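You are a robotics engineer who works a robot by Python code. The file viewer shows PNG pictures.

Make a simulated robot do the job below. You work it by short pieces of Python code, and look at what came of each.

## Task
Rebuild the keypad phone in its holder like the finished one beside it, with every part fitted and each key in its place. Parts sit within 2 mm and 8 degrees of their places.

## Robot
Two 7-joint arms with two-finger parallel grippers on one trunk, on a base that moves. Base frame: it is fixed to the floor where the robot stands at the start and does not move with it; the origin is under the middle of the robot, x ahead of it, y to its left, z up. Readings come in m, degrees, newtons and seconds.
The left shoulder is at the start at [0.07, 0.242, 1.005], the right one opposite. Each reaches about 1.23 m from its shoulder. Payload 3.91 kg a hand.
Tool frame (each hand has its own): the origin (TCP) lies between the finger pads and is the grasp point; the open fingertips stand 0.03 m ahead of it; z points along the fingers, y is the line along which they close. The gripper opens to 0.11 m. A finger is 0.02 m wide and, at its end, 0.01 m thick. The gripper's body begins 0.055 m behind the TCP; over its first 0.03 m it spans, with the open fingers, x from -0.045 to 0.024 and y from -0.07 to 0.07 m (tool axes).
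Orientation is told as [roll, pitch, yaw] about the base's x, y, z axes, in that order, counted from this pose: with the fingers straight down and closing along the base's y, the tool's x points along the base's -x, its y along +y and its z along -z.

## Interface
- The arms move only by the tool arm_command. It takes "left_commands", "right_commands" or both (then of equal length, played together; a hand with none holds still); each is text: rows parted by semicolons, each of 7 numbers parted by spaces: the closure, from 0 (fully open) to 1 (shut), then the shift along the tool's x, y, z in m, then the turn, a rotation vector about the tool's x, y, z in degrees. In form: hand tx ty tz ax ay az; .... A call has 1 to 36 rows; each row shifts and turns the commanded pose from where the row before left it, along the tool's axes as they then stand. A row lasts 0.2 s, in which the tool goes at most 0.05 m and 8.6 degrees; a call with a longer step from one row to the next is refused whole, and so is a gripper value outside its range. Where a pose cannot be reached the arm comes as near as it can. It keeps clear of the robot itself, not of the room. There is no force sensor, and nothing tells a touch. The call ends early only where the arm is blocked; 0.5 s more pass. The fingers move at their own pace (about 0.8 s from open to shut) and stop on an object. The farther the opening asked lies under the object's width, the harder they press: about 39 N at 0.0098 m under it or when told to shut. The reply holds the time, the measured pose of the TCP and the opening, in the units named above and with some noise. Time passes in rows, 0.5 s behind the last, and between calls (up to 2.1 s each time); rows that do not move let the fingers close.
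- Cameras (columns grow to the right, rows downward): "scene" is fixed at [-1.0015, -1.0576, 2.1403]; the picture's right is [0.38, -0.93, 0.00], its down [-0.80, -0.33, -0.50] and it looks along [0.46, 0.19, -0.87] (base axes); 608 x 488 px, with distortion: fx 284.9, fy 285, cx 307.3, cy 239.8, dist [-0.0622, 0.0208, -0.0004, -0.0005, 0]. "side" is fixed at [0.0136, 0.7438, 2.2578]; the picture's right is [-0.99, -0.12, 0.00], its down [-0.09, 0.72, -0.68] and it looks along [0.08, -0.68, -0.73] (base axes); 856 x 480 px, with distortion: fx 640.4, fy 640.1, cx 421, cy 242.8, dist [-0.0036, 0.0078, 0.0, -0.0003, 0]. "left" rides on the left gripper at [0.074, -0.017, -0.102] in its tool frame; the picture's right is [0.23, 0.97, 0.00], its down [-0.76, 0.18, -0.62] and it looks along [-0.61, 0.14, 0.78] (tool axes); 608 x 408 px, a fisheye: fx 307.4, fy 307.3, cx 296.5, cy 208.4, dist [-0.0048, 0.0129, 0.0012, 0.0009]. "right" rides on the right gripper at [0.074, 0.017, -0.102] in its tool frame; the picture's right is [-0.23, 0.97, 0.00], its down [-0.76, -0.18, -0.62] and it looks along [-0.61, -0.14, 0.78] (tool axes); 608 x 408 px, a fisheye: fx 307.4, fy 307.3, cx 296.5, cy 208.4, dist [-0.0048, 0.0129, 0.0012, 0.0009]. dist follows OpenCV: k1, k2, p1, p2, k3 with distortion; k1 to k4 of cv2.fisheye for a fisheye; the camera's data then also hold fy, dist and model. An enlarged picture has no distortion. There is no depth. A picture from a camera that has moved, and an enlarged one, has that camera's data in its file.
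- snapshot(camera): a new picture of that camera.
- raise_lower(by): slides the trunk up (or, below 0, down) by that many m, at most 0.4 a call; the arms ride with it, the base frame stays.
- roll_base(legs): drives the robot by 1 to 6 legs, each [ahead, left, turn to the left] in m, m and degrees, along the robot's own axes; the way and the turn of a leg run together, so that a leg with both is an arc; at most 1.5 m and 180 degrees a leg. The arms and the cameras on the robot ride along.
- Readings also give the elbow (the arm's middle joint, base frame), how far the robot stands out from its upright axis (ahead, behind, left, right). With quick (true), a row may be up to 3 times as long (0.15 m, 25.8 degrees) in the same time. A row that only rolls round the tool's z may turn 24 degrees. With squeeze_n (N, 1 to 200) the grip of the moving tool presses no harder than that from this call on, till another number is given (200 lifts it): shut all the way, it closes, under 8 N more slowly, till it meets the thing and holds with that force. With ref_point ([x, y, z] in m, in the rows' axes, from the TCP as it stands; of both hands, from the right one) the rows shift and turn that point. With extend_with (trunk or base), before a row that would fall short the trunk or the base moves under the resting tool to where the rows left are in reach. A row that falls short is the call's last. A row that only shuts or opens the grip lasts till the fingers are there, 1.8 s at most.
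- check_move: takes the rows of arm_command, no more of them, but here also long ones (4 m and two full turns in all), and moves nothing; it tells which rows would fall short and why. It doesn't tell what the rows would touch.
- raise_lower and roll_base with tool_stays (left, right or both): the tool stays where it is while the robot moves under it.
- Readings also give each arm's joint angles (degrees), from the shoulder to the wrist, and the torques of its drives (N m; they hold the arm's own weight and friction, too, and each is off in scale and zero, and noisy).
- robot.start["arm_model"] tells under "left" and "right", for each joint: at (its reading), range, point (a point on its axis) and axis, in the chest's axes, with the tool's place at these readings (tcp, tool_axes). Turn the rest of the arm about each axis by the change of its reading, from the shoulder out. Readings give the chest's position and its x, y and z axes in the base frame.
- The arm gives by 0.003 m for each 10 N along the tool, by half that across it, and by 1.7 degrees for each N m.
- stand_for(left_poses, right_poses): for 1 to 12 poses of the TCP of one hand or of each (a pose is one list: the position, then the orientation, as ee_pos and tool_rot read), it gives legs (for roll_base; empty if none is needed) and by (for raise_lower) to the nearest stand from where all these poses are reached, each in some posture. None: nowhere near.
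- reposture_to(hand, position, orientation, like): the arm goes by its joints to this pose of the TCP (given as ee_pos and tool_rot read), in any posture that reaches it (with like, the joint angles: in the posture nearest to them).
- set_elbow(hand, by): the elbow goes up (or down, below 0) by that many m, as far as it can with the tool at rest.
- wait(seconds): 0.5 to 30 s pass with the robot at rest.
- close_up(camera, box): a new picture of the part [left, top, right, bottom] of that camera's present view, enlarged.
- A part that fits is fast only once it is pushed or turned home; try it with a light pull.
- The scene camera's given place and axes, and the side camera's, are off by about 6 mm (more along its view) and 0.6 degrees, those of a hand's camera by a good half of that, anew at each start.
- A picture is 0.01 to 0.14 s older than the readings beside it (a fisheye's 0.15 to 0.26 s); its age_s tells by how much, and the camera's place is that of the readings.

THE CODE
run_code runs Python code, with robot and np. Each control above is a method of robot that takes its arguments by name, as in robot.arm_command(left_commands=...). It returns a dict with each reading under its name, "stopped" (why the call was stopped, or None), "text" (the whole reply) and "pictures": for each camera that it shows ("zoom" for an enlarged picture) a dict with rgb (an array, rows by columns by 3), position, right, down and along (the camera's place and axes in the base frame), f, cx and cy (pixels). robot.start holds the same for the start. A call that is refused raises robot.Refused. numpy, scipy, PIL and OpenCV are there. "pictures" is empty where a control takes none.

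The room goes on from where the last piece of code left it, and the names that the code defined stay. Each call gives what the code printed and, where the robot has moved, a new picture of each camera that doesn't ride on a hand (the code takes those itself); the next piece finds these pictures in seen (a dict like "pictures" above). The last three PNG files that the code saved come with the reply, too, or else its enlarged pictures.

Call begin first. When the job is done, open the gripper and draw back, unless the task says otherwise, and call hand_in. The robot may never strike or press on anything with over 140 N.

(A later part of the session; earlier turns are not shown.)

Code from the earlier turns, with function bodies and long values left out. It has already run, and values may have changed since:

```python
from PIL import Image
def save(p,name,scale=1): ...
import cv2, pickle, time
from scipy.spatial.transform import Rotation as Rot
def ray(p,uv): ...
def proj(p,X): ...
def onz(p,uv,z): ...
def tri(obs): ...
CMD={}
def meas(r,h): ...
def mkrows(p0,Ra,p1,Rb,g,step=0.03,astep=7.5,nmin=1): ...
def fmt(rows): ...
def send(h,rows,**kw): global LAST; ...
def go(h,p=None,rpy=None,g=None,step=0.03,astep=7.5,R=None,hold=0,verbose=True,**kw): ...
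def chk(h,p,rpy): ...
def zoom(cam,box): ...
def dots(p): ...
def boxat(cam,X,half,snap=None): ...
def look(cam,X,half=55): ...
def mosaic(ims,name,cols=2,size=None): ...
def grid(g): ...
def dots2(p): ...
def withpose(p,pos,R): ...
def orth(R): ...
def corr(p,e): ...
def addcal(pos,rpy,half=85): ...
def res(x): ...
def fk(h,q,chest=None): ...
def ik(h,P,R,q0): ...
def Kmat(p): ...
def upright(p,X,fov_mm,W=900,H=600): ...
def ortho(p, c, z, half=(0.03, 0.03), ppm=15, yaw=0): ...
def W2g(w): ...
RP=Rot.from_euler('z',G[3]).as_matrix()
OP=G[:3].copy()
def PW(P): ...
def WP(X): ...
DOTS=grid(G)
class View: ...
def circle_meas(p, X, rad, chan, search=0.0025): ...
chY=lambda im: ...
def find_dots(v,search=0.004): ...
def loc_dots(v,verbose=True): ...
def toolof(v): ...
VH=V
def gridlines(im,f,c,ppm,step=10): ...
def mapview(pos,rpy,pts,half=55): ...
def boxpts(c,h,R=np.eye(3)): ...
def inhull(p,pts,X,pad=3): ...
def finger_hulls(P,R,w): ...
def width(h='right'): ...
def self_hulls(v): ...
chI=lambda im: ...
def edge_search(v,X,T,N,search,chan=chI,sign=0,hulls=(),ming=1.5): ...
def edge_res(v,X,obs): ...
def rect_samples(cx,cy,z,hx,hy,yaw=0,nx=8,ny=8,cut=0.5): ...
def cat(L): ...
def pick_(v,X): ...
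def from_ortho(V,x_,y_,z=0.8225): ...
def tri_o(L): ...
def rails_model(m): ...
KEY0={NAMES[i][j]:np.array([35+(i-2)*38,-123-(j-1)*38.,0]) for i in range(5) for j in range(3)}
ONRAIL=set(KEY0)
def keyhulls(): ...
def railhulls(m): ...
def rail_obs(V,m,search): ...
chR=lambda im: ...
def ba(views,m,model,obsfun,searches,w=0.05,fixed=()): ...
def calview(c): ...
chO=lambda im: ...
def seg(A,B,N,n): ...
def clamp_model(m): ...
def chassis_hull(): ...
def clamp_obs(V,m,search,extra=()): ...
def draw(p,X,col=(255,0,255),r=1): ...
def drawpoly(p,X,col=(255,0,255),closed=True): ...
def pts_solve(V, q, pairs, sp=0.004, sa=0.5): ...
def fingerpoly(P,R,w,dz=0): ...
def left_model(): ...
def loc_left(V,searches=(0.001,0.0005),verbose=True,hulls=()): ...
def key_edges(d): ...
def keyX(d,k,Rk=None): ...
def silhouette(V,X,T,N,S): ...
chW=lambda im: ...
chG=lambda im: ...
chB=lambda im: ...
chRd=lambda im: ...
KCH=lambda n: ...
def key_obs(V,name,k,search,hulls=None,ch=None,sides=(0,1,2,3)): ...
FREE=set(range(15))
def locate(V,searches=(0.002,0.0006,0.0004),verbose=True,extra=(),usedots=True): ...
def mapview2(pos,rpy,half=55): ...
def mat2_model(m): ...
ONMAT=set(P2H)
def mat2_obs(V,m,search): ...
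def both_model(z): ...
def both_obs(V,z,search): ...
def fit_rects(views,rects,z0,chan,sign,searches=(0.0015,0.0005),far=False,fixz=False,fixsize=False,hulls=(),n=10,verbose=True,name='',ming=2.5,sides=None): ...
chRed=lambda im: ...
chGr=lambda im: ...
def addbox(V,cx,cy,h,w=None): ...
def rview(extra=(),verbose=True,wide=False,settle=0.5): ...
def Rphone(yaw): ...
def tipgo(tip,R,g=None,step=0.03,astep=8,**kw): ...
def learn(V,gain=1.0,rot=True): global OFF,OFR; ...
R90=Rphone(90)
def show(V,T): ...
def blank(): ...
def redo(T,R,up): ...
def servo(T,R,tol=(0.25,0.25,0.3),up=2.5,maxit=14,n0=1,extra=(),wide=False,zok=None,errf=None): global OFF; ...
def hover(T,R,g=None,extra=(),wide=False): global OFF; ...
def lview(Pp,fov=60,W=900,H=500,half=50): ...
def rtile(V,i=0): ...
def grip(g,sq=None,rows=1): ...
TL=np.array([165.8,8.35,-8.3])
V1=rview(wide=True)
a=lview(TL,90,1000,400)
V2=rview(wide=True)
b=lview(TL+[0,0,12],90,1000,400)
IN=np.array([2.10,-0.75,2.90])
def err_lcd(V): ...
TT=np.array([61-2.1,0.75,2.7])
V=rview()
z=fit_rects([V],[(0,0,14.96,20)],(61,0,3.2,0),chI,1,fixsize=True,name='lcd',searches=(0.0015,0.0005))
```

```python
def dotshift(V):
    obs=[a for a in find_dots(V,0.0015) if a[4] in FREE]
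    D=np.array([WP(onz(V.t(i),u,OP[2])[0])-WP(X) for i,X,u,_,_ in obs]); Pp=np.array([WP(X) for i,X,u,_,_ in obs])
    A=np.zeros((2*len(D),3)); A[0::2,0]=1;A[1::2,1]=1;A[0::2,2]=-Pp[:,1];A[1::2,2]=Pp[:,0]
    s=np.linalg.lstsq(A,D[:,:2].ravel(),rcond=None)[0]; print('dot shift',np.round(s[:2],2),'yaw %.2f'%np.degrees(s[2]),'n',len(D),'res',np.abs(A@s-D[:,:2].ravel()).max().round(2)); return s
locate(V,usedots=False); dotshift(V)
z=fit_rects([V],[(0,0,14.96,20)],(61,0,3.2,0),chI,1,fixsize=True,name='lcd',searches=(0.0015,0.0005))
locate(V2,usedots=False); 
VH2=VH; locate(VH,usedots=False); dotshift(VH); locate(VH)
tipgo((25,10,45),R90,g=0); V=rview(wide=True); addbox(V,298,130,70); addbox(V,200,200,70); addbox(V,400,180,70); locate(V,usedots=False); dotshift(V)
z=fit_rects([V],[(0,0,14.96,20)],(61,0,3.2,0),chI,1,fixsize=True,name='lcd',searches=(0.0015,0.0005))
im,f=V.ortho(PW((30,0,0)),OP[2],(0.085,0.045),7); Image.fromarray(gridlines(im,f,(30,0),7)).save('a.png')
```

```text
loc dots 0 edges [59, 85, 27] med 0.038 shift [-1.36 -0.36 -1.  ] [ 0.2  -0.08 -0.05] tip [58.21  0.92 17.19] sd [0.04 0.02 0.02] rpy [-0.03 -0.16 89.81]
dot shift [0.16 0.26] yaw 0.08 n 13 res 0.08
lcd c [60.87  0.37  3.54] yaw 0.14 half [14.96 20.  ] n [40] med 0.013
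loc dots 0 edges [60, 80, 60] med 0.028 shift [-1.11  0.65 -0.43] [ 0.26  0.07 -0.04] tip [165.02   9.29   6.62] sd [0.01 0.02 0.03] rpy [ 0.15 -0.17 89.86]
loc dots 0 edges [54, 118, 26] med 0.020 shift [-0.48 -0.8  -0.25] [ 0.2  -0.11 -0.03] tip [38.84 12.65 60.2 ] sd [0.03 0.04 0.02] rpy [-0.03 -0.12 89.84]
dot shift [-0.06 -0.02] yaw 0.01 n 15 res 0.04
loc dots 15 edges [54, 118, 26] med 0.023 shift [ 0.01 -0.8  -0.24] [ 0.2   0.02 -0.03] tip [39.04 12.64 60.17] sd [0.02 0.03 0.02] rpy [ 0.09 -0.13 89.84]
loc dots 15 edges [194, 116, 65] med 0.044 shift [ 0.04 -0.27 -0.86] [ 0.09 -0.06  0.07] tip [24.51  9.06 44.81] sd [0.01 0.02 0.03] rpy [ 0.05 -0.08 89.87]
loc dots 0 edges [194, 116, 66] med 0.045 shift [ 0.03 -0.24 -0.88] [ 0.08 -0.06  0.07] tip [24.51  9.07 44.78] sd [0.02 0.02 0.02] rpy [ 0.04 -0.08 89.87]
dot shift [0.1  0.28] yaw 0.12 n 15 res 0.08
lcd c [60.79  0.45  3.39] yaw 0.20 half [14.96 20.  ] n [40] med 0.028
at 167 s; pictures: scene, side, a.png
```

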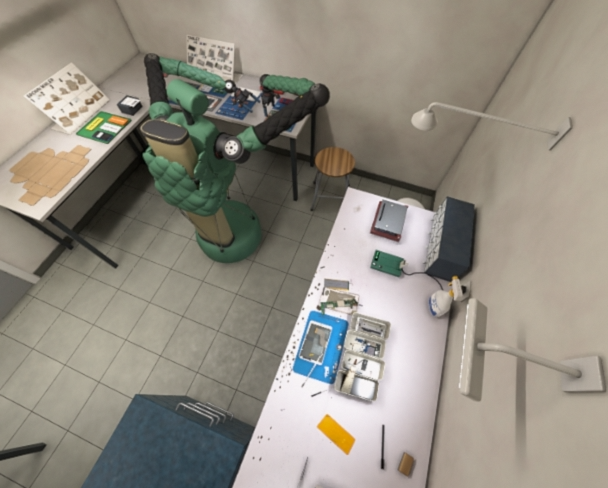

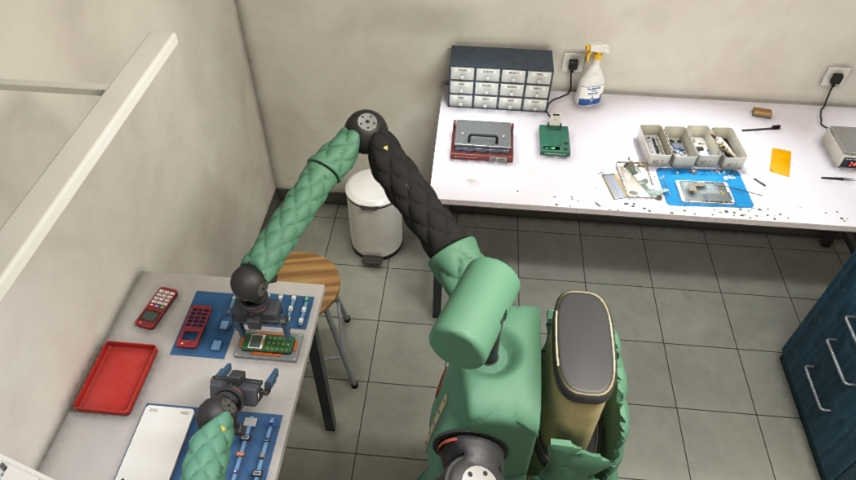

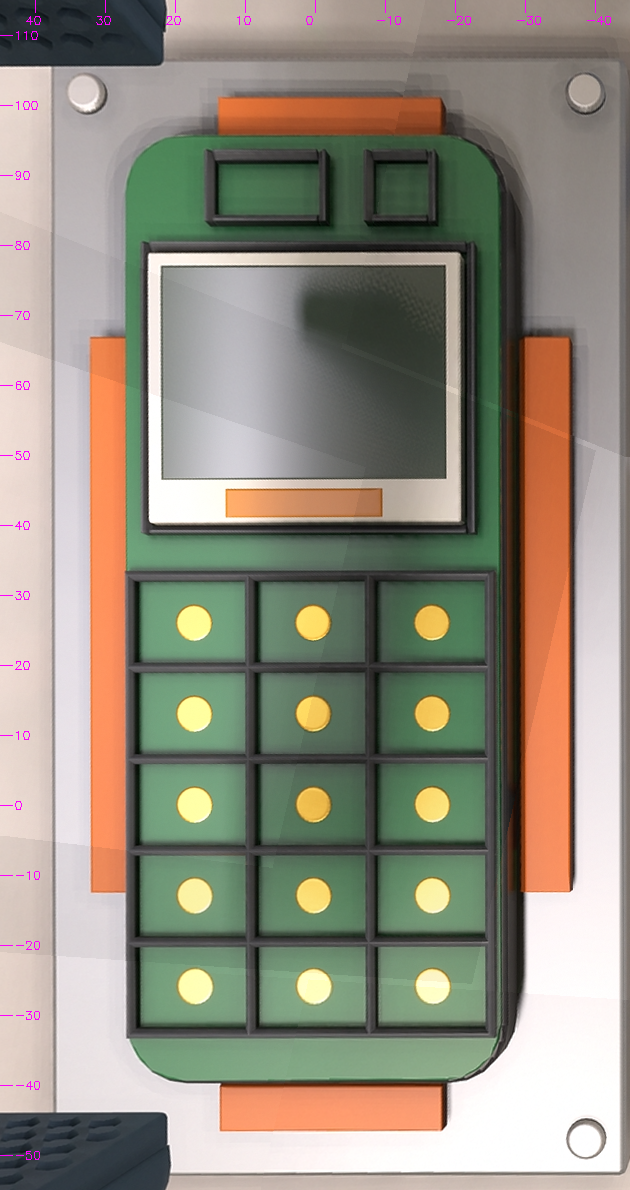

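```python
CH=np.array([0.13,0.27,np.radians(0.1)])
def rview(extra=(),verbose=True,wide=False,settle=0.5):
    V=View('right',settle)
    addbox(V,298,160,50); addbox(V,298,62,60); addbox(V,180,100,80); addbox(V,416,90,80)
    if wide: addbox(V,304,130,130,230)
    locate(V,verbose=verbose,extra=extra,usedots=False); return V
def chassis(V,verbose=False):
    global CH
    obs=[a for a in find_dots(V,0.0012) if a[4] in FREE]
    if len(obs)==0: return CH
    D=np.array([WP(onz(V.t(i),u,OP[2])[0])-WP(X) for i,X,u,_,_ in obs]); Pp=np.array([WP(X) for i,X,u,_,_ in obs])
    A=np.zeros((2*len(D),3)); A[0::2,0]=1;A[1::2,1]=1;A[0::2,2]=-Pp[:,1];A[1::2,2]=Pp[:,0]
    W=np.diag([0.1,0.1,10.]); s=np.linalg.lstsq(np.r_[A,W],np.r_[D[:,:2].ravel(),W@CH],rcond=None)[0]; CH=s
    if verbose: print('  board',np.round(s[:2],2),'yaw %.2f'%np.degrees(s[2]),'n',len(D))
    return s
def onboard(x,y): return np.array([x+CH[0]-CH[2]*y,y+CH[1]+CH[2]*x])
TS=np.array([168.08,-103.95,-7.8])
tipgo((168,-104,40),R90,g=W2g(0.014))
hover(TS+[0,0,8],R90,wide=True)
V=servo(TS,R90,tol=(0.5,0.6,0.25),wide=True)
a=lview(TS,50,1000,350); ta=rtile(V)
grip(1.0,8); V1=rview(wide=True)
b=lview(TS,50,1000,350)
z=fit_rects([V1],[(0,0,1.98,4.98)],(168.08,-103.92,-6.04,0),chI,1,fixz=True,fixsize=True,name='gripped',searches=(0.001,0.0005))
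mosaic([a,b],'a.png',1); mosaic([ta,V1.t(0)],'b.png',2)
```

```text
hover err [-0.   -0.07 -0.55] med 0.07 sd 0.02
  try 0 err [ 0.41  0.04 -0.02] med 0.04 sd 0.02 rpy [ 0.15  0.07 90.19]
  width 0.0059
loc dots 0 edges [146, 109] med 0.037 shift [ 1.21  0.99 -1.89] [ 0.05 -0.09 -0.06] tip [ 168.75 -104.24   -8.29] sd [0.01 0.01 0.01] rpy [-0.14  0.1  90.22]
gripped c [ 168.08 -104.19   -6.04] yaw 0.44 half [1.98 4.98] n [3] med 0.001
at 175 s; pictures: scene, side, a.png, b.png
```

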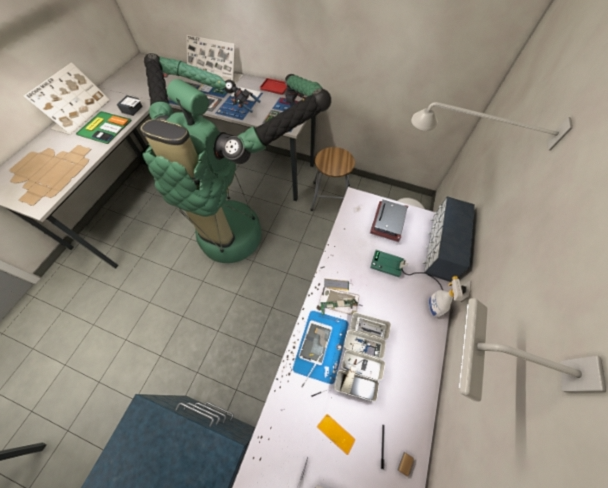

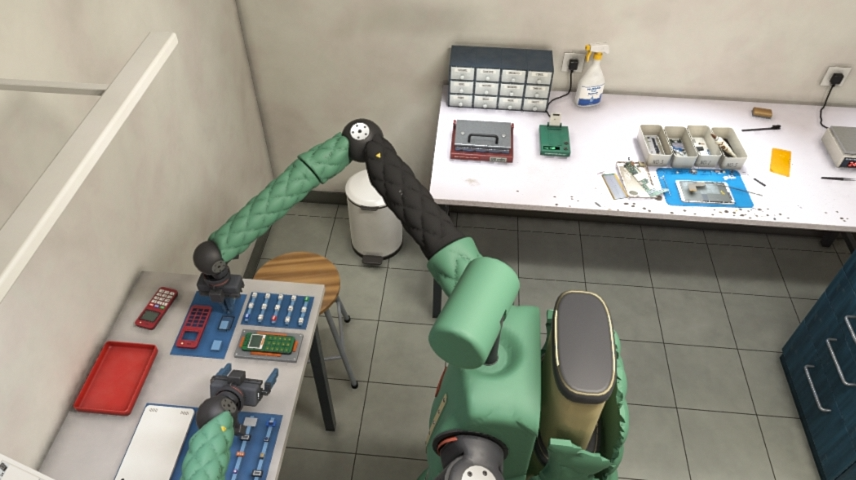

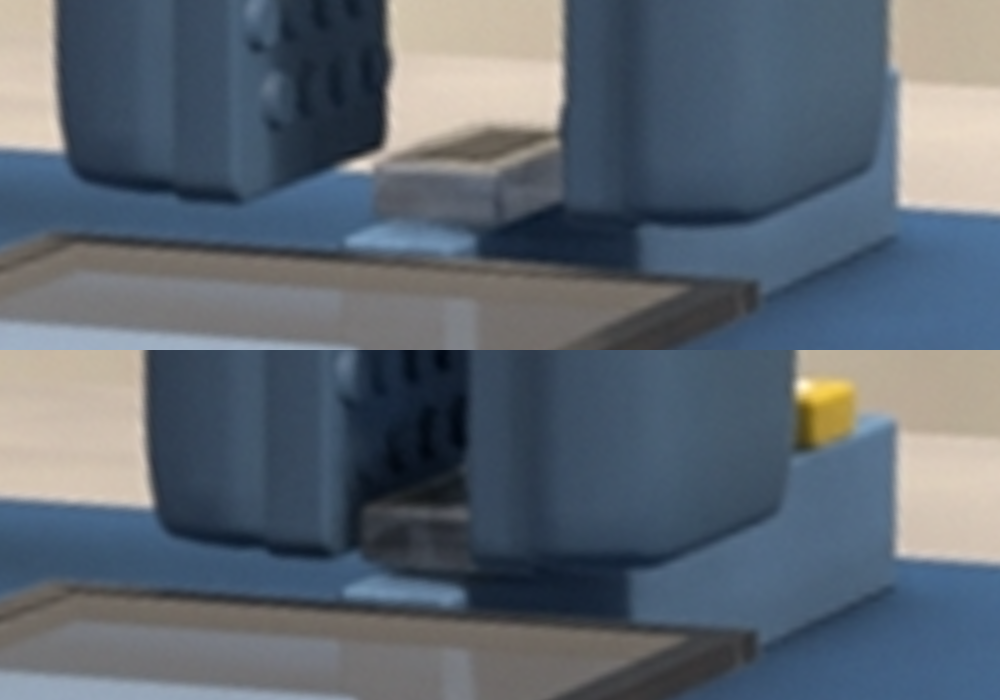

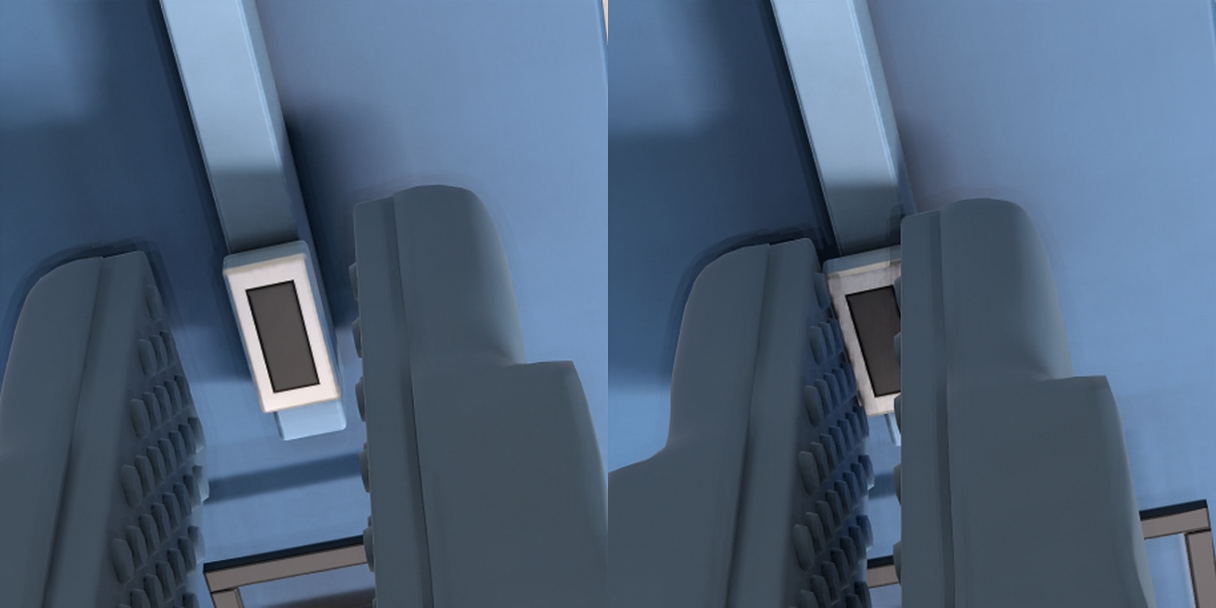

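```python
tipgo(TS+[0,0,6],R90,step=0.004); ONMAT.discard('spk'); tipgo(TS+[0,0,35],R90)
TT=np.array([*onboard(87.5,6),4.0])
tipgo(TT+[0,0,25],R90); V=hover(TT+[0,0,6],R90); chassis(V,True); print(V.r['right_width'])
def lview2(Pp,extra_pts=((-5,30,-6),(60,30,-6)),hulls=None):
    L=View('left'); L.add(PW(Pp),50)
    for e in extra_pts: L.add(PW(e),60)
    loc_left(L,(0.0015,0.0006,0.0004),hulls=hulls or []); return L
def boxwire(c,h,yaw=0):
    Rz=Rot.from_euler('z',yaw,degrees=True).as_matrix()
    return [PW(np.array([[h[0],h[1],z_],[-h[0],h[1],z_],[-h[0],-h[1],z_],[h[0],-h[1],z_]])@Rz.T+c) for z_ in(0,h[2])]
L=lview2(V.tip,hulls=finger_hulls(V.P,V.Rt,0.006))
q=upright(L.t(0),PW(V.tip),40,1000,500); p=rtile(V)
c=V.tip+[0,0.3,-1.1]
for w in boxwire(c,(3.5,7,3.2)): drawpoly(q,w); drawpoly(p,w)
for F in fingerpoly(V.P,V.Rt,0.0063): drawpoly(q,F,(255,0,0),False)
save(q,'a.png'); Image.fromarray(p['rgb'][150:500,150:450]).resize((750,875),Image.LANCZOS).save('b.png')
```

```text
hover err [-1.32  0.3   0.5 ] med 0.02 sd 0.03
  board [0.18 0.25] yaw 0.11 n 15
0.0064
left n 92 med 0.01 [ 0.1197 -1.2934 -0.2205] [-0.0338  0.0374 -0.1151]
at 179 s; pictures: scene, side, a.png, b.png
```

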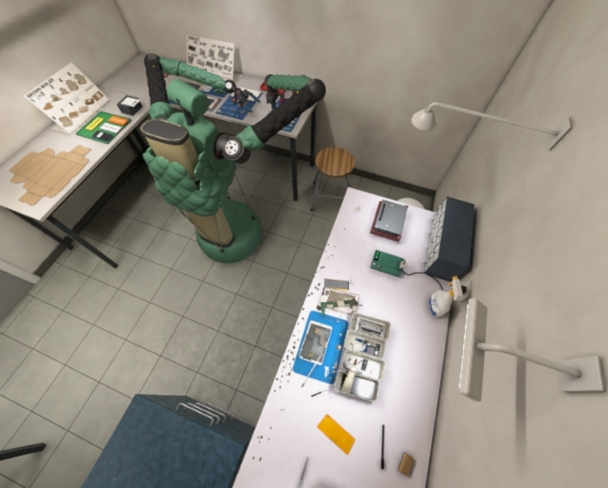

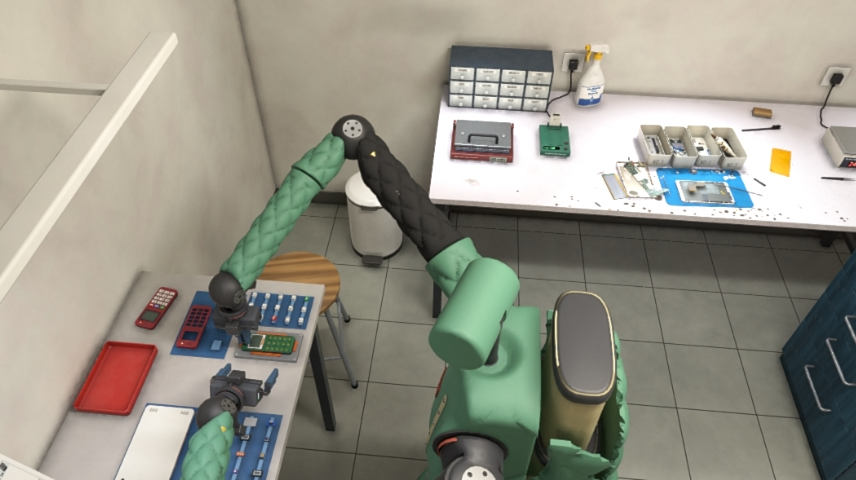

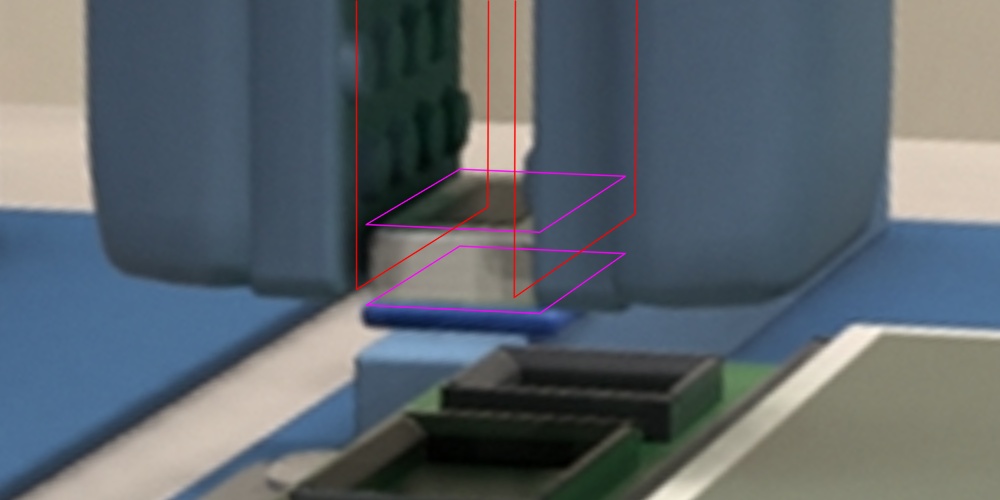

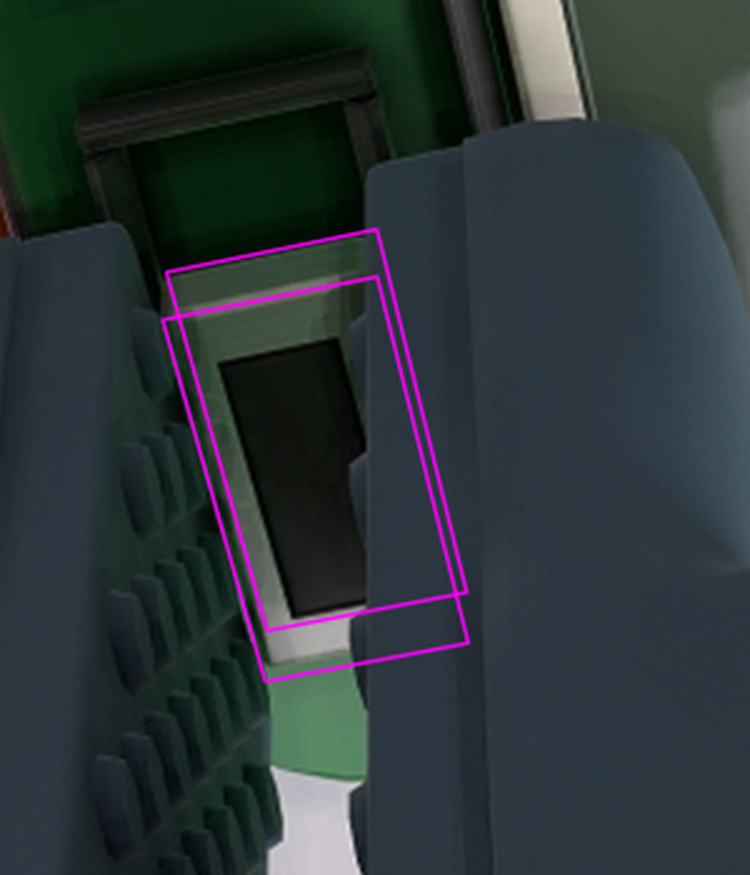

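```python
def yfit(V,edges,c0,search=(0.001,0.0004)):
    """edges: list of (dy,dz,x0,x1,ny,chan,sign); c0 centre guess in phone frame; returns dy per edge"""
    out=[]
    for dy,dz,x0,x1,ny,ch,sg in edges:
        d=0
        for s_ in search:
            X,T,N=seg(c0+[x0,dy+d,dz],c0+[x1,dy+d,dz],(0,ny,0),7); o=edge_search(V,X,T,N,s_,ch,sg,(),ming=1.5)
            if len(o)<3: d=np.nan; break
            r0=edge_res(V,X,o); r1=edge_res(V,X+RP@[0,0.0001,0],o); d+=np.median(-r0/((r1-r0)/0.1))
        out.append(d)
    return np.array(out)
print(yfit(V,[(-4.98,3.36,-1,1.5,-1,chI,1),(4.98,3.36,0,1.5,1,chI,1)],V.tip+[0.1,0,-0.9]))
dy=np.nanmean(yfit(V,[(-4.98,3.36,-1,1.5,-1,chI,1),(4.98,3.36,0,1.5,1,chI,1)],V.tip+[0.1,0,-0.9]))
def mkerr(xy,inh,ztip):
    def ef(V):
        chassis(V); t=onboard(*xy); return np.array([V.tip[0]+inh[0]-t[0],V.tip[1]+inh[1]-t[1],V.tip[2]-ztip])
    return ef
INH=(0.1,dy); TT=np.array([*(onboard(87.5,6)-INH),3.95])
V=servo(TT,R90,tol=(0.2,0.2,0.3),errf=mkerr((87.5,6),INH,3.95),up=2.5,maxit=16)
a=lview(TT,50,1000,350); ta=rtile(V)
mosaic([a],'a.png',1); save(ta,'b.png')
```

```text
[-0.0534 -0.1243]
  try 0 err [ 0.06 -0.54  0.46] med 0.02 sd 0.03 rpy [-0.2  -0.01 90.18]
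  try 1 err [ 0.44  0.13 -0.05] med 0.02 sd 0.03 rpy [-0.2  -0.01 90.18]
  try 2 err [0.08 0.03 0.24] med 0.02 sd 0.03 rpy [-0.2  -0.01 90.18]
at 184 s; pictures: scene, side, a.png, b.png
```

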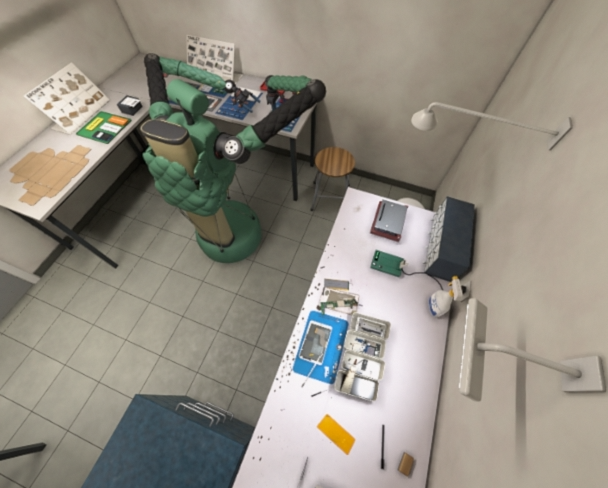

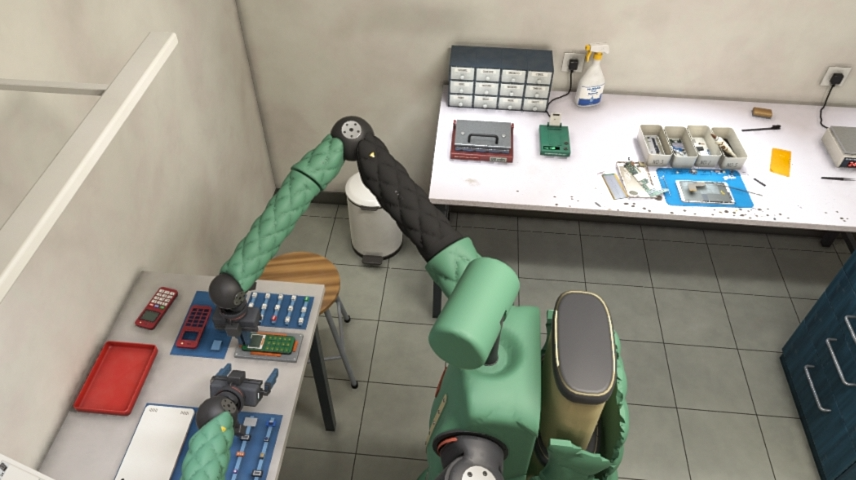

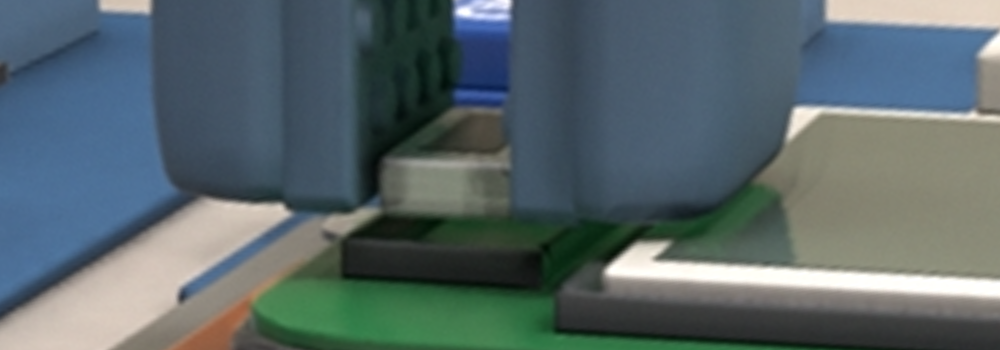

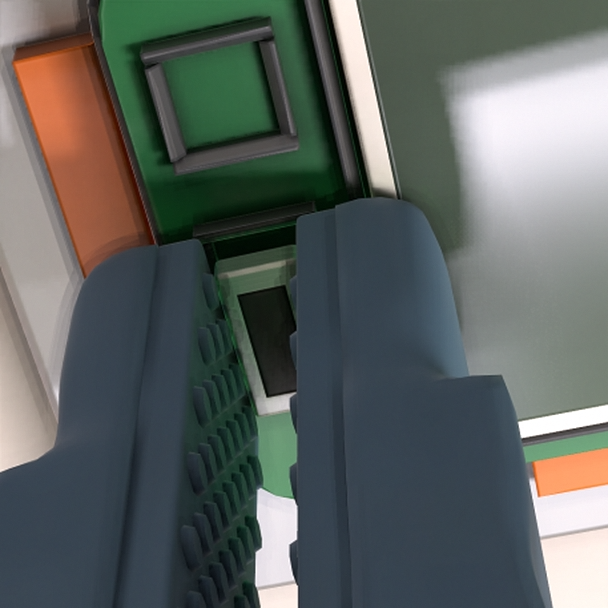

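```python
grip(W2g(0.0115)); V=rview(); a=lview(TT,50,1000,350); ta=rtile(V)
tipgo(TT+[0,8,14],R90,g=W2g(0.02)); V=rview(); b=lview(TT,50,1000,350); chassis(V,True)
z=fit_rects([V],[(0,0,1.98,4.98)],(*onboard(87.5,6),3.23,0),chI,1,fixz=True,fixsize=True,name='spk',searches=(0.001,0.0005))
mosaic([a,b],'a.png',1); mosaic([ta,V.t(0)],'b.png',2)
```

```text
width 0.0119
loc dots 0 edges [31, 59, 24] med 0.021 shift [-0.05 -0.75  0.33] [ 0.18 -0.19 -0.06] tip [88.07  6.64  4.27] sd [0.02 0.02 0.03] rpy [ 0.03 -0.06 90.21]
loc dots 0 edges [13, 93, 26] med 0.030 shift [-0.55 -0.13  0.17] [ 0.03 -0.07  0.07] tip [87.42 14.59 18.74] sd [0.03 0.02 0.03] rpy [ 0.12 -0.02 90.22]
  board [0.19 0.27] yaw 0.09 n 15
spk c [87.57  6.59  3.23] yaw 0.18 half [1.98 4.98] n [40] med 0.004
at 187 s; pictures: scene, side, a.png, b.png
```

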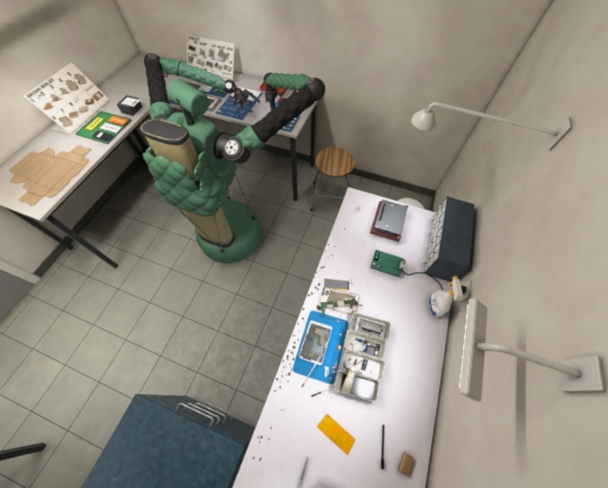

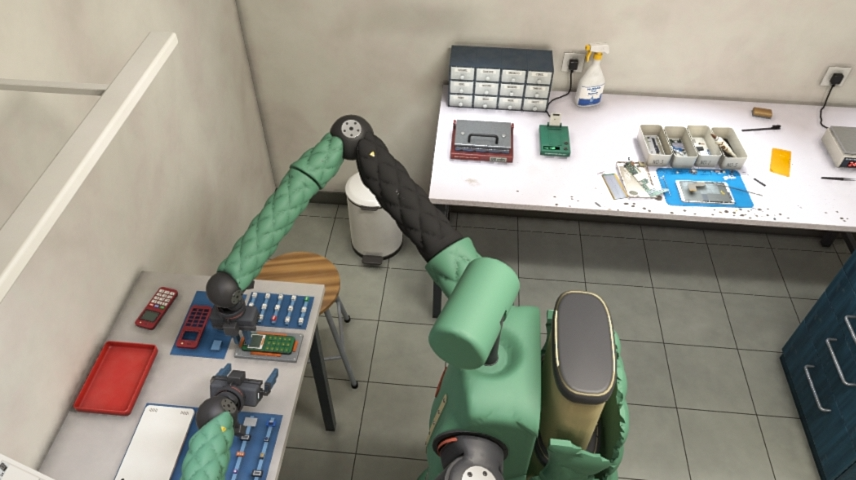

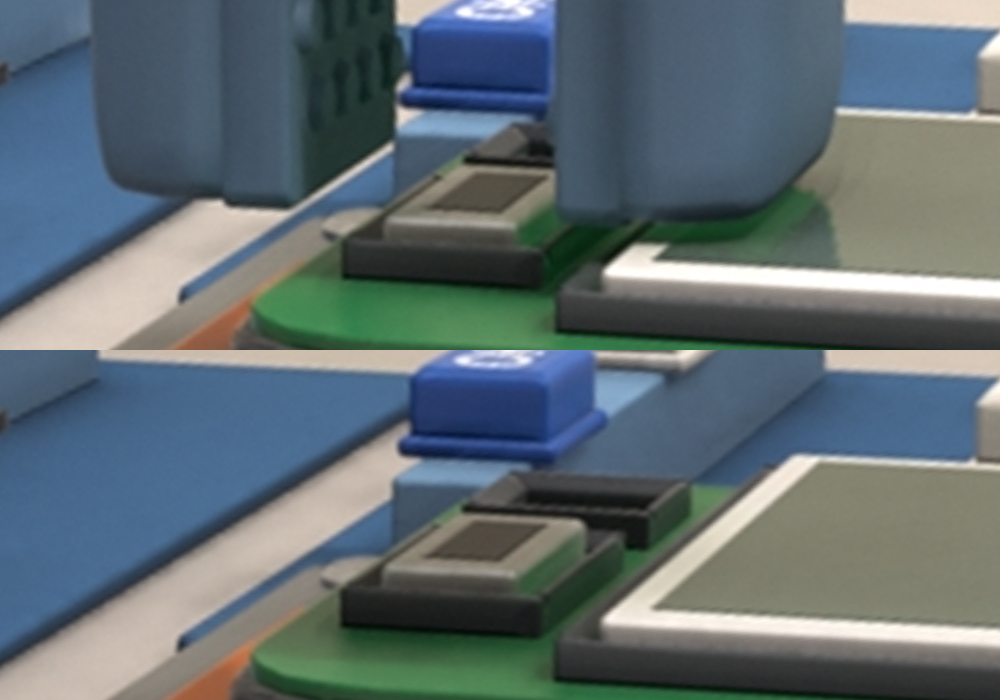

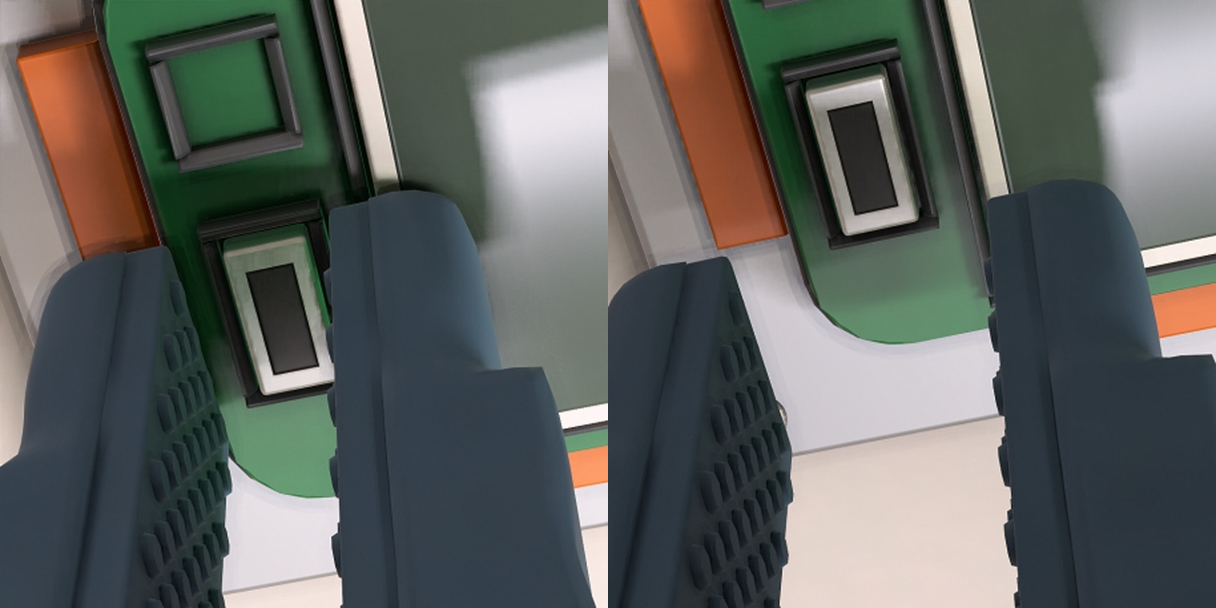

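```python
TS=np.array([168.08,-145.9,-7.7])
tipgo((100,0,35),R90); tipgo((168,-146,35),R90,g=W2g(0.014))
hover(TS+[0,0,8],R90,wide=True)
V=servo(TS,R90,tol=(0.5,0.6,0.25),wide=True); ta=rtile(V)
grip(1.0,8); V1=rview(wide=True)
tipgo(TS+[0,0,6],R90,step=0.004); ONMAT.discard('led'); tipgo(TS+[0,0,35],R90)
TT=np.array([*onboard(87.5,-13),4.0])
tipgo(TT+[0,0,25],R90); V=hover(TT+[0,0,6],R90); chassis(V,True); print(V.r['right_width'])
L=lview2(V.tip,hulls=finger_hulls(V.P,V.Rt,0.006))
q=upright(L.t(0),PW(V.tip),40,1000,500); p=rtile(V)
c=V.tip+[0.1,-145.9-V1.tip[1],-1.1]; print(c-V.tip)
for w in boxwire(c,(3.5,3.5,3.2)): drawpoly(q,w); drawpoly(p,w)
for F in fingerpoly(V.P,V.Rt,0.0063): drawpoly(q,F,(255,0,0),False)
save(q,'a.png'); mosaic([ta,cv2.resize(p['rgb'][170:470,150:450],(608,608),interpolation=cv2.INTER_CUBIC)],'b.png')
```

```text
hover err [ 2.05  1.42 -0.18] med 0.07 sd 0.02
  try 0 err [0.46 0.75 0.12] med 0.07 sd 0.01 rpy [ 0.18 -0.03 89.74]
  try 1 err [-0.44 -0.03  0.05] med 0.06 sd 0.02 rpy [ 0.18 -0.02 89.71]
  width 0.0062
loc dots 0 edges [154, 79] med 0.066 shift [ 0.09  1.27 -0.5 ] [-0.03  0.03 -0.06] tip [ 167.73 -146.11   -8.01] sd [0.01 0.01 0.02] rpy [ 0.12  0.28 89.73]
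  hover err [-1.28 -0.85  0.98] med 0.02 sd 0.03
  board [0.24 0.27] yaw 0.07 n 11
0.0062
left n 92 med 0.013 [ 0.4604 -1.2777 -0.4876] [-0.0412  0.0705 -0.1534]
[ 0.1     0.2079 -1.1   ]
at 201 s; pictures: scene, side, a.png, b.png
```

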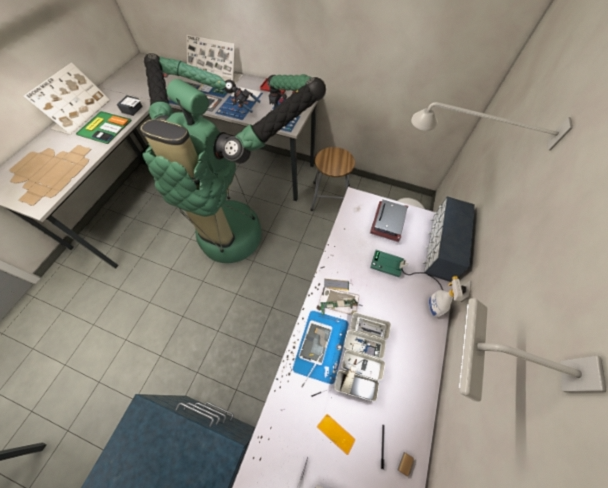

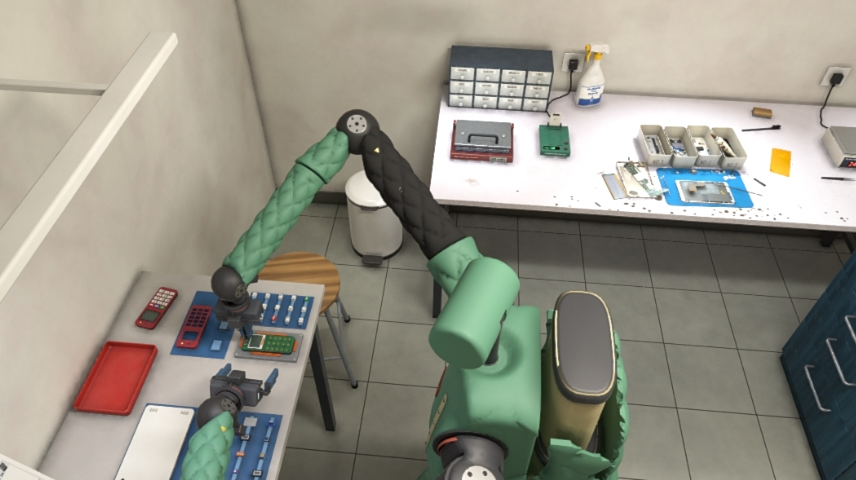

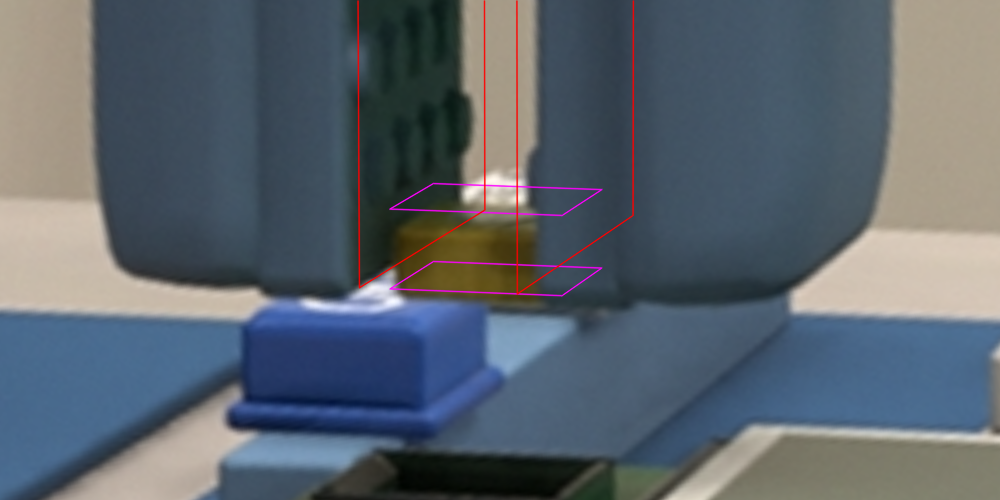

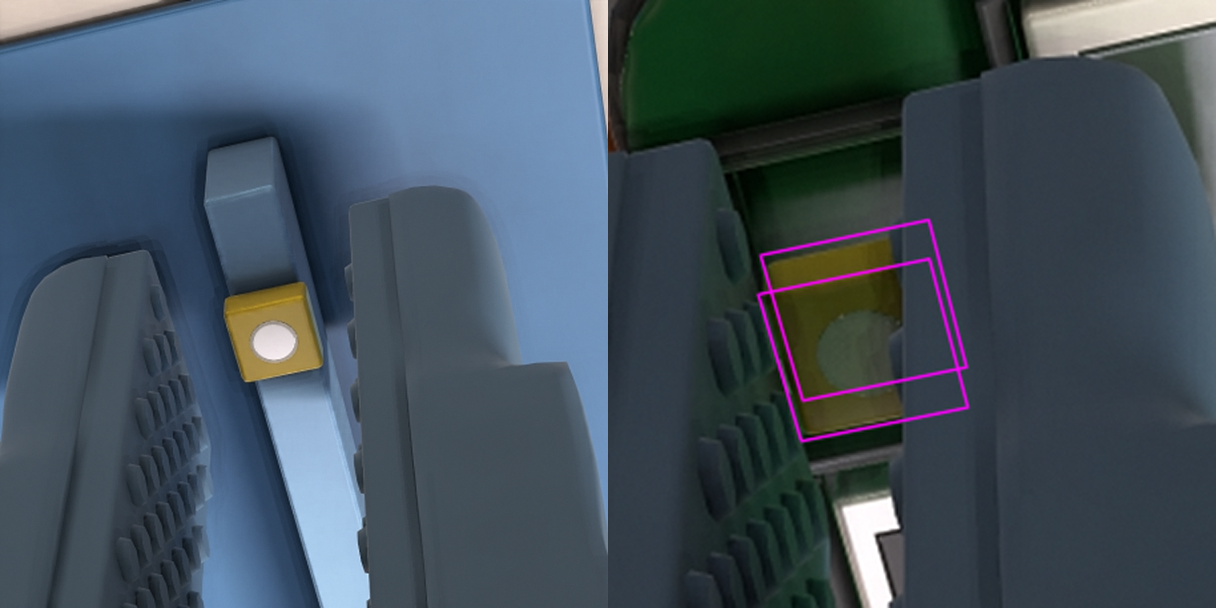

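```python
INH=(0.1,0.3); TT=np.array([*(onboard(87.5,-13)-INH),3.95])
V=servo(TT,R90,tol=(0.2,0.2,0.3),errf=mkerr((87.5,-13),INH,3.95),up=2.5,maxit=16)
e=mkerr((87.5,-13),INH,3.95)(V); a=lview(TT,50,1000,350); ta=rtile(V)
if np.abs(e[:2]).max()<0.25:
    grip(W2g(0.0115)); tipgo(TT+[0,0,4],R90); tipgo(TT+[0,8,14],R90,g=W2g(0.02)); V=rview(); b=lview(TT,50,1000,350); chassis(V,True)
    mosaic([a,b],'a.png',1); mosaic([ta,V.t(0)],'b.png',2)
```

```text
try 0 err [-0.48 -0.5  -0.04] med 0.02 sd 0.04 rpy [ 0.02  0.14 89.74]
  try 1 err [-0.01 -0.76 -0.15] med 0.02 sd 0.04 rpy [ 0.03  0.13 89.74]
  try 2 err [-0.82  0.11 -0.18] med 0.02 sd 0.04 rpy [ 0.02  0.14 89.74]
  try 3 err [-0.12  0.26 -0.1 ] med 0.02 sd 0.04 rpy [ 0.03  0.13 89.74]
  try 4 err [-0.43 -0.27  0.04] med 0.02 sd 0.04 rpy [ 0.03  0.14 89.74]
  try 5 err [-0.25 -0.11  0.07] med 0.02 sd 0.04 rpy [ 0.02  0.14 89.74]
  try 6 err [ 0.37 -0.03  0.31] med 0.02 sd 0.05 rpy [ 0.03  0.14 89.74]
  try 7 err [-0.06  0.06 -0.31] med 0.02 sd 0.05 rpy [ 0.03  0.14 89.74]
  try 8 err [0.29 0.62 0.14] med 0.02 sd 0.04 rpy [ 0.04  0.14 89.74]
  try 9 err [-0.03 -0.03  0.18] med 0.02 sd 0.05 rpy [ 0.03  0.13 89.75]
  width 0.0113
loc dots 0 edges [65, 66, 37] med 0.022 shift [-0.14 -0.64 -0.29] [ 0.16 -0.05 -0.02] tip [87.61 -5.15 18.  ] sd [0.04 0.02 0.03] rpy [-0.33 -0.01 89.76]
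  board [0.02 0.29] yaw 0.09 n 15
at 217 s; pictures: scene, side, a.png, b.png
```

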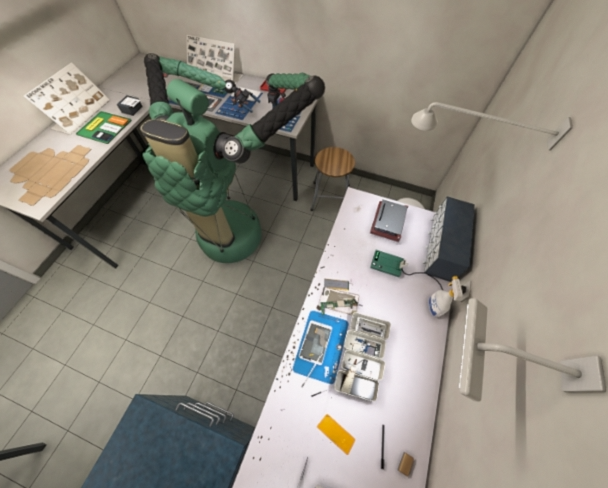

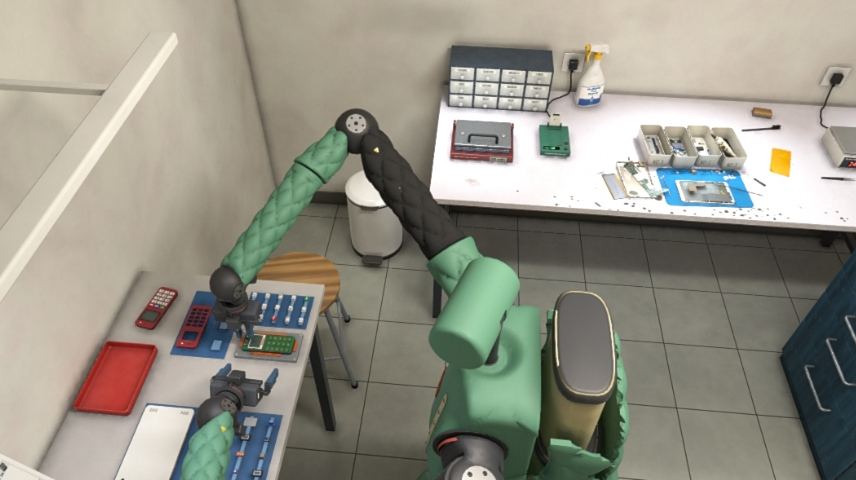

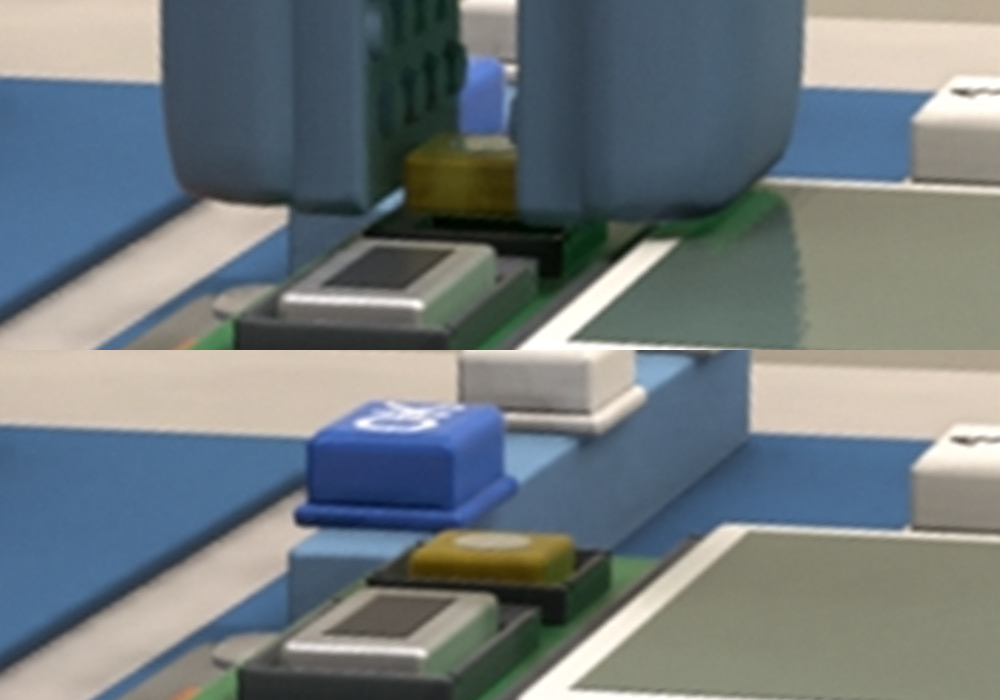

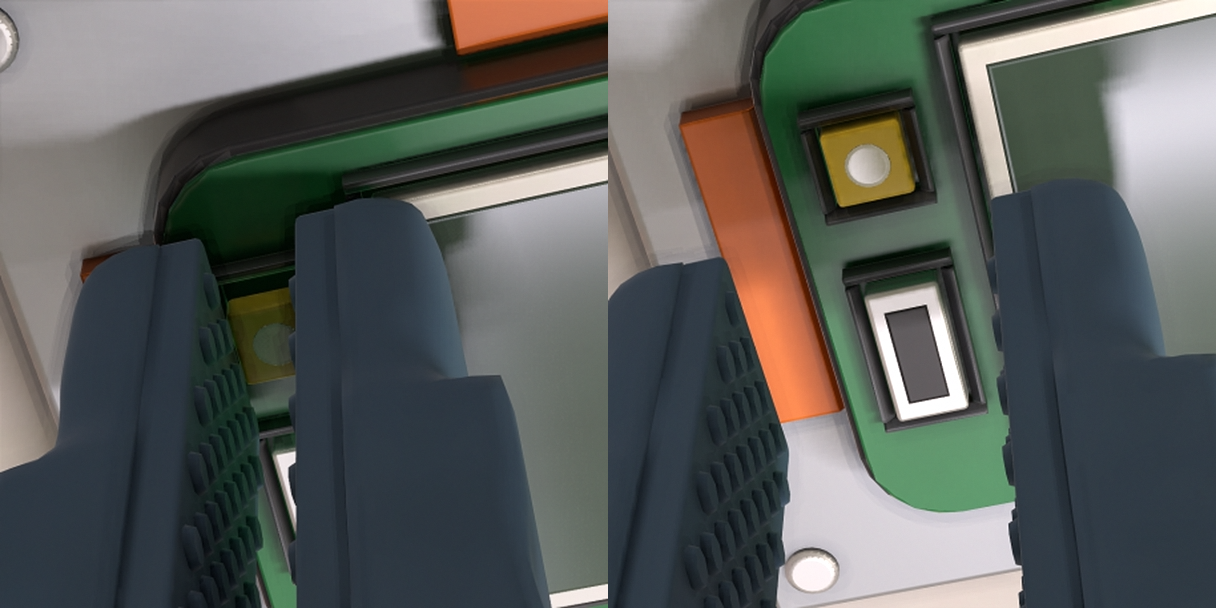

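```python
LAYOUT=[['CALL','OK','END'],['1','2','3'],['4','5','6'],['7','8','9'],['*','0','#']]
SLOT={n:(26-13*i,17-17*j) for i,row in enumerate(LAYOUT) for j,n in enumerate(row)}
DOTI={n:int(np.argmin(np.linalg.norm(WP(DOTS)[:,:2]-SLOT[n],axis=1))) for n in SLOT}
FLIP={'3','7','8'}
RM90=Rphone(-90)
ST={}
def pick_key(n,dy=2.0,depth=2.0):
    k=np.array([KEY0[n][0]+0.12,KEY0[n][1]]); fl=n in FLIP; R=RM90 if fl else R90; sg=-1 if fl else 1
    T=np.array([k[0],k[1]-sg*dy,-3.42-depth]); cur=WP(CMD['right'][0])-[0,0,30]
    tipgo((cur[0],cur[1],30),R90)
    if fl: tipgo((T[0],T[1],40),R90,g=W2g(0.017)); tipgo((T[0],T[1],40),Rphone(0),astep=20); tipgo((T[0],T[1],40),R,astep=20)
    else: tipgo((T[0],T[1],25),R,g=W2g(0.017))
    hover(T+[0,0,8],R)
    V=servo(T,R,tol=(0.6,0.7,0.3),up=2.0)
    grip(1.0,8); V1=rview(verbose=False)
    inh=np.array([0.1,sg*(k[1]-V1.tip[1]),-9.42-V1.tip[2]]); print('  in hand by pick',np.round(inh,2),'w',V1.r['right_width'])
    tipgo(T+[0,0,6],R,step=0.004); ONRAIL.discard(n); tipgo((T[0],T[1],35),R)
    if fl: tipgo((T[0],T[1],35),Rphone(0),astep=15); tipgo((T[0],T[1],35),R90,astep=15)
    ST[n]=dict(V0=V,V1=V1,inh=inh)
    Th=np.array([*(onboard(*SLOT[n])-inh[:2]),15.])
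    tipgo(Th+[0,0,15],R90); Vh=hover(Th,R90); chassis(Vh,True)
    L=lview2(Vh.tip,hulls=finger_hulls(Vh.P,Vh.Rt,0.009)+[PW(boxpts(Vh.tip+[0,2,-2],[6,8,4]))]); ST[n].update(Vh=Vh,L=L); print('  w',Vh.r['right_width'])
def keywire(c): return boxwire(c,(5.5,7.5,0.0))[:1]+boxwire(c+[0,0,0.9],(4.8,6.8,5.1))[1:]
def overlay(n,inh=None,ov=True):
    s=ST[n]; V=s['Vh']; c=V.tip+(s['inh'] if inh is None else inh)
    q=upright(s['L'].t(0),PW(V.tip+[0,0,-1]),25,600,400); p=rtile(V); u=proj(p,PW(c+[0,0,3]))[0]
    M=np.array([[2.,0,300-2*u[0]],[0,2.,250-2*u[1]]]); p2=dict(p); p2['rgb']=cv2.warpAffine(p['rgb'],M,(600,500),flags=cv2.INTER_CUBIC); p2['f']=p['f']*2; p2['cx']=p['cx']*2+M[0,2]; p2['cy']=p['cy']*2+M[1,2]
    if ov:
        for w in keywire(c): drawpoly(q,w); drawpoly(p2,w)
        for F in fingerpoly(V.P,V.Rt,0.009): drawpoly(q,F,(255,0,0),False)
    return q,p2
pick_key('CALL')
mosaic([*overlay('CALL'),*overlay('CALL',ov=False)],'a.png',2)
```

```text
hover err [ 0.68 -0.37  0.37] med 0.01 sd 0.11
  try 0 err [ 0.91 -0.49 -0.29] med 0.01 sd 0.11 rpy [-0.05 -0.04 89.85]
  try 1 err [ 0.14 -0.84 -0.62] med 0.01 sd 0.11 rpy [-0.08  0.07 89.84]
  try 2 err [-0.09 -0.15 -0.74] med 0.01 sd 0.12 rpy [-0.05 -0.06 89.85]
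  try 3 err [ 0.03 -0.25 -0.03] med 0.01 sd 0.13 rpy [-0.08 -0.04 89.84]
  width 0.0085
  in hand by pick [ 0.1   2.5  -3.91] w 0.0085
  hover err [-2.2   0.57 -0.67] med 0.02 sd 0.03
  board [-0.11  0.29] yaw 0.15 n 13
left n 83 med 0.008 [-1.0975 -1.0675 -0.2465] [-0.0122 -0.0561  0.1801]
  w 0.0085
at 234 s; pictures: scene, side, a.png
```

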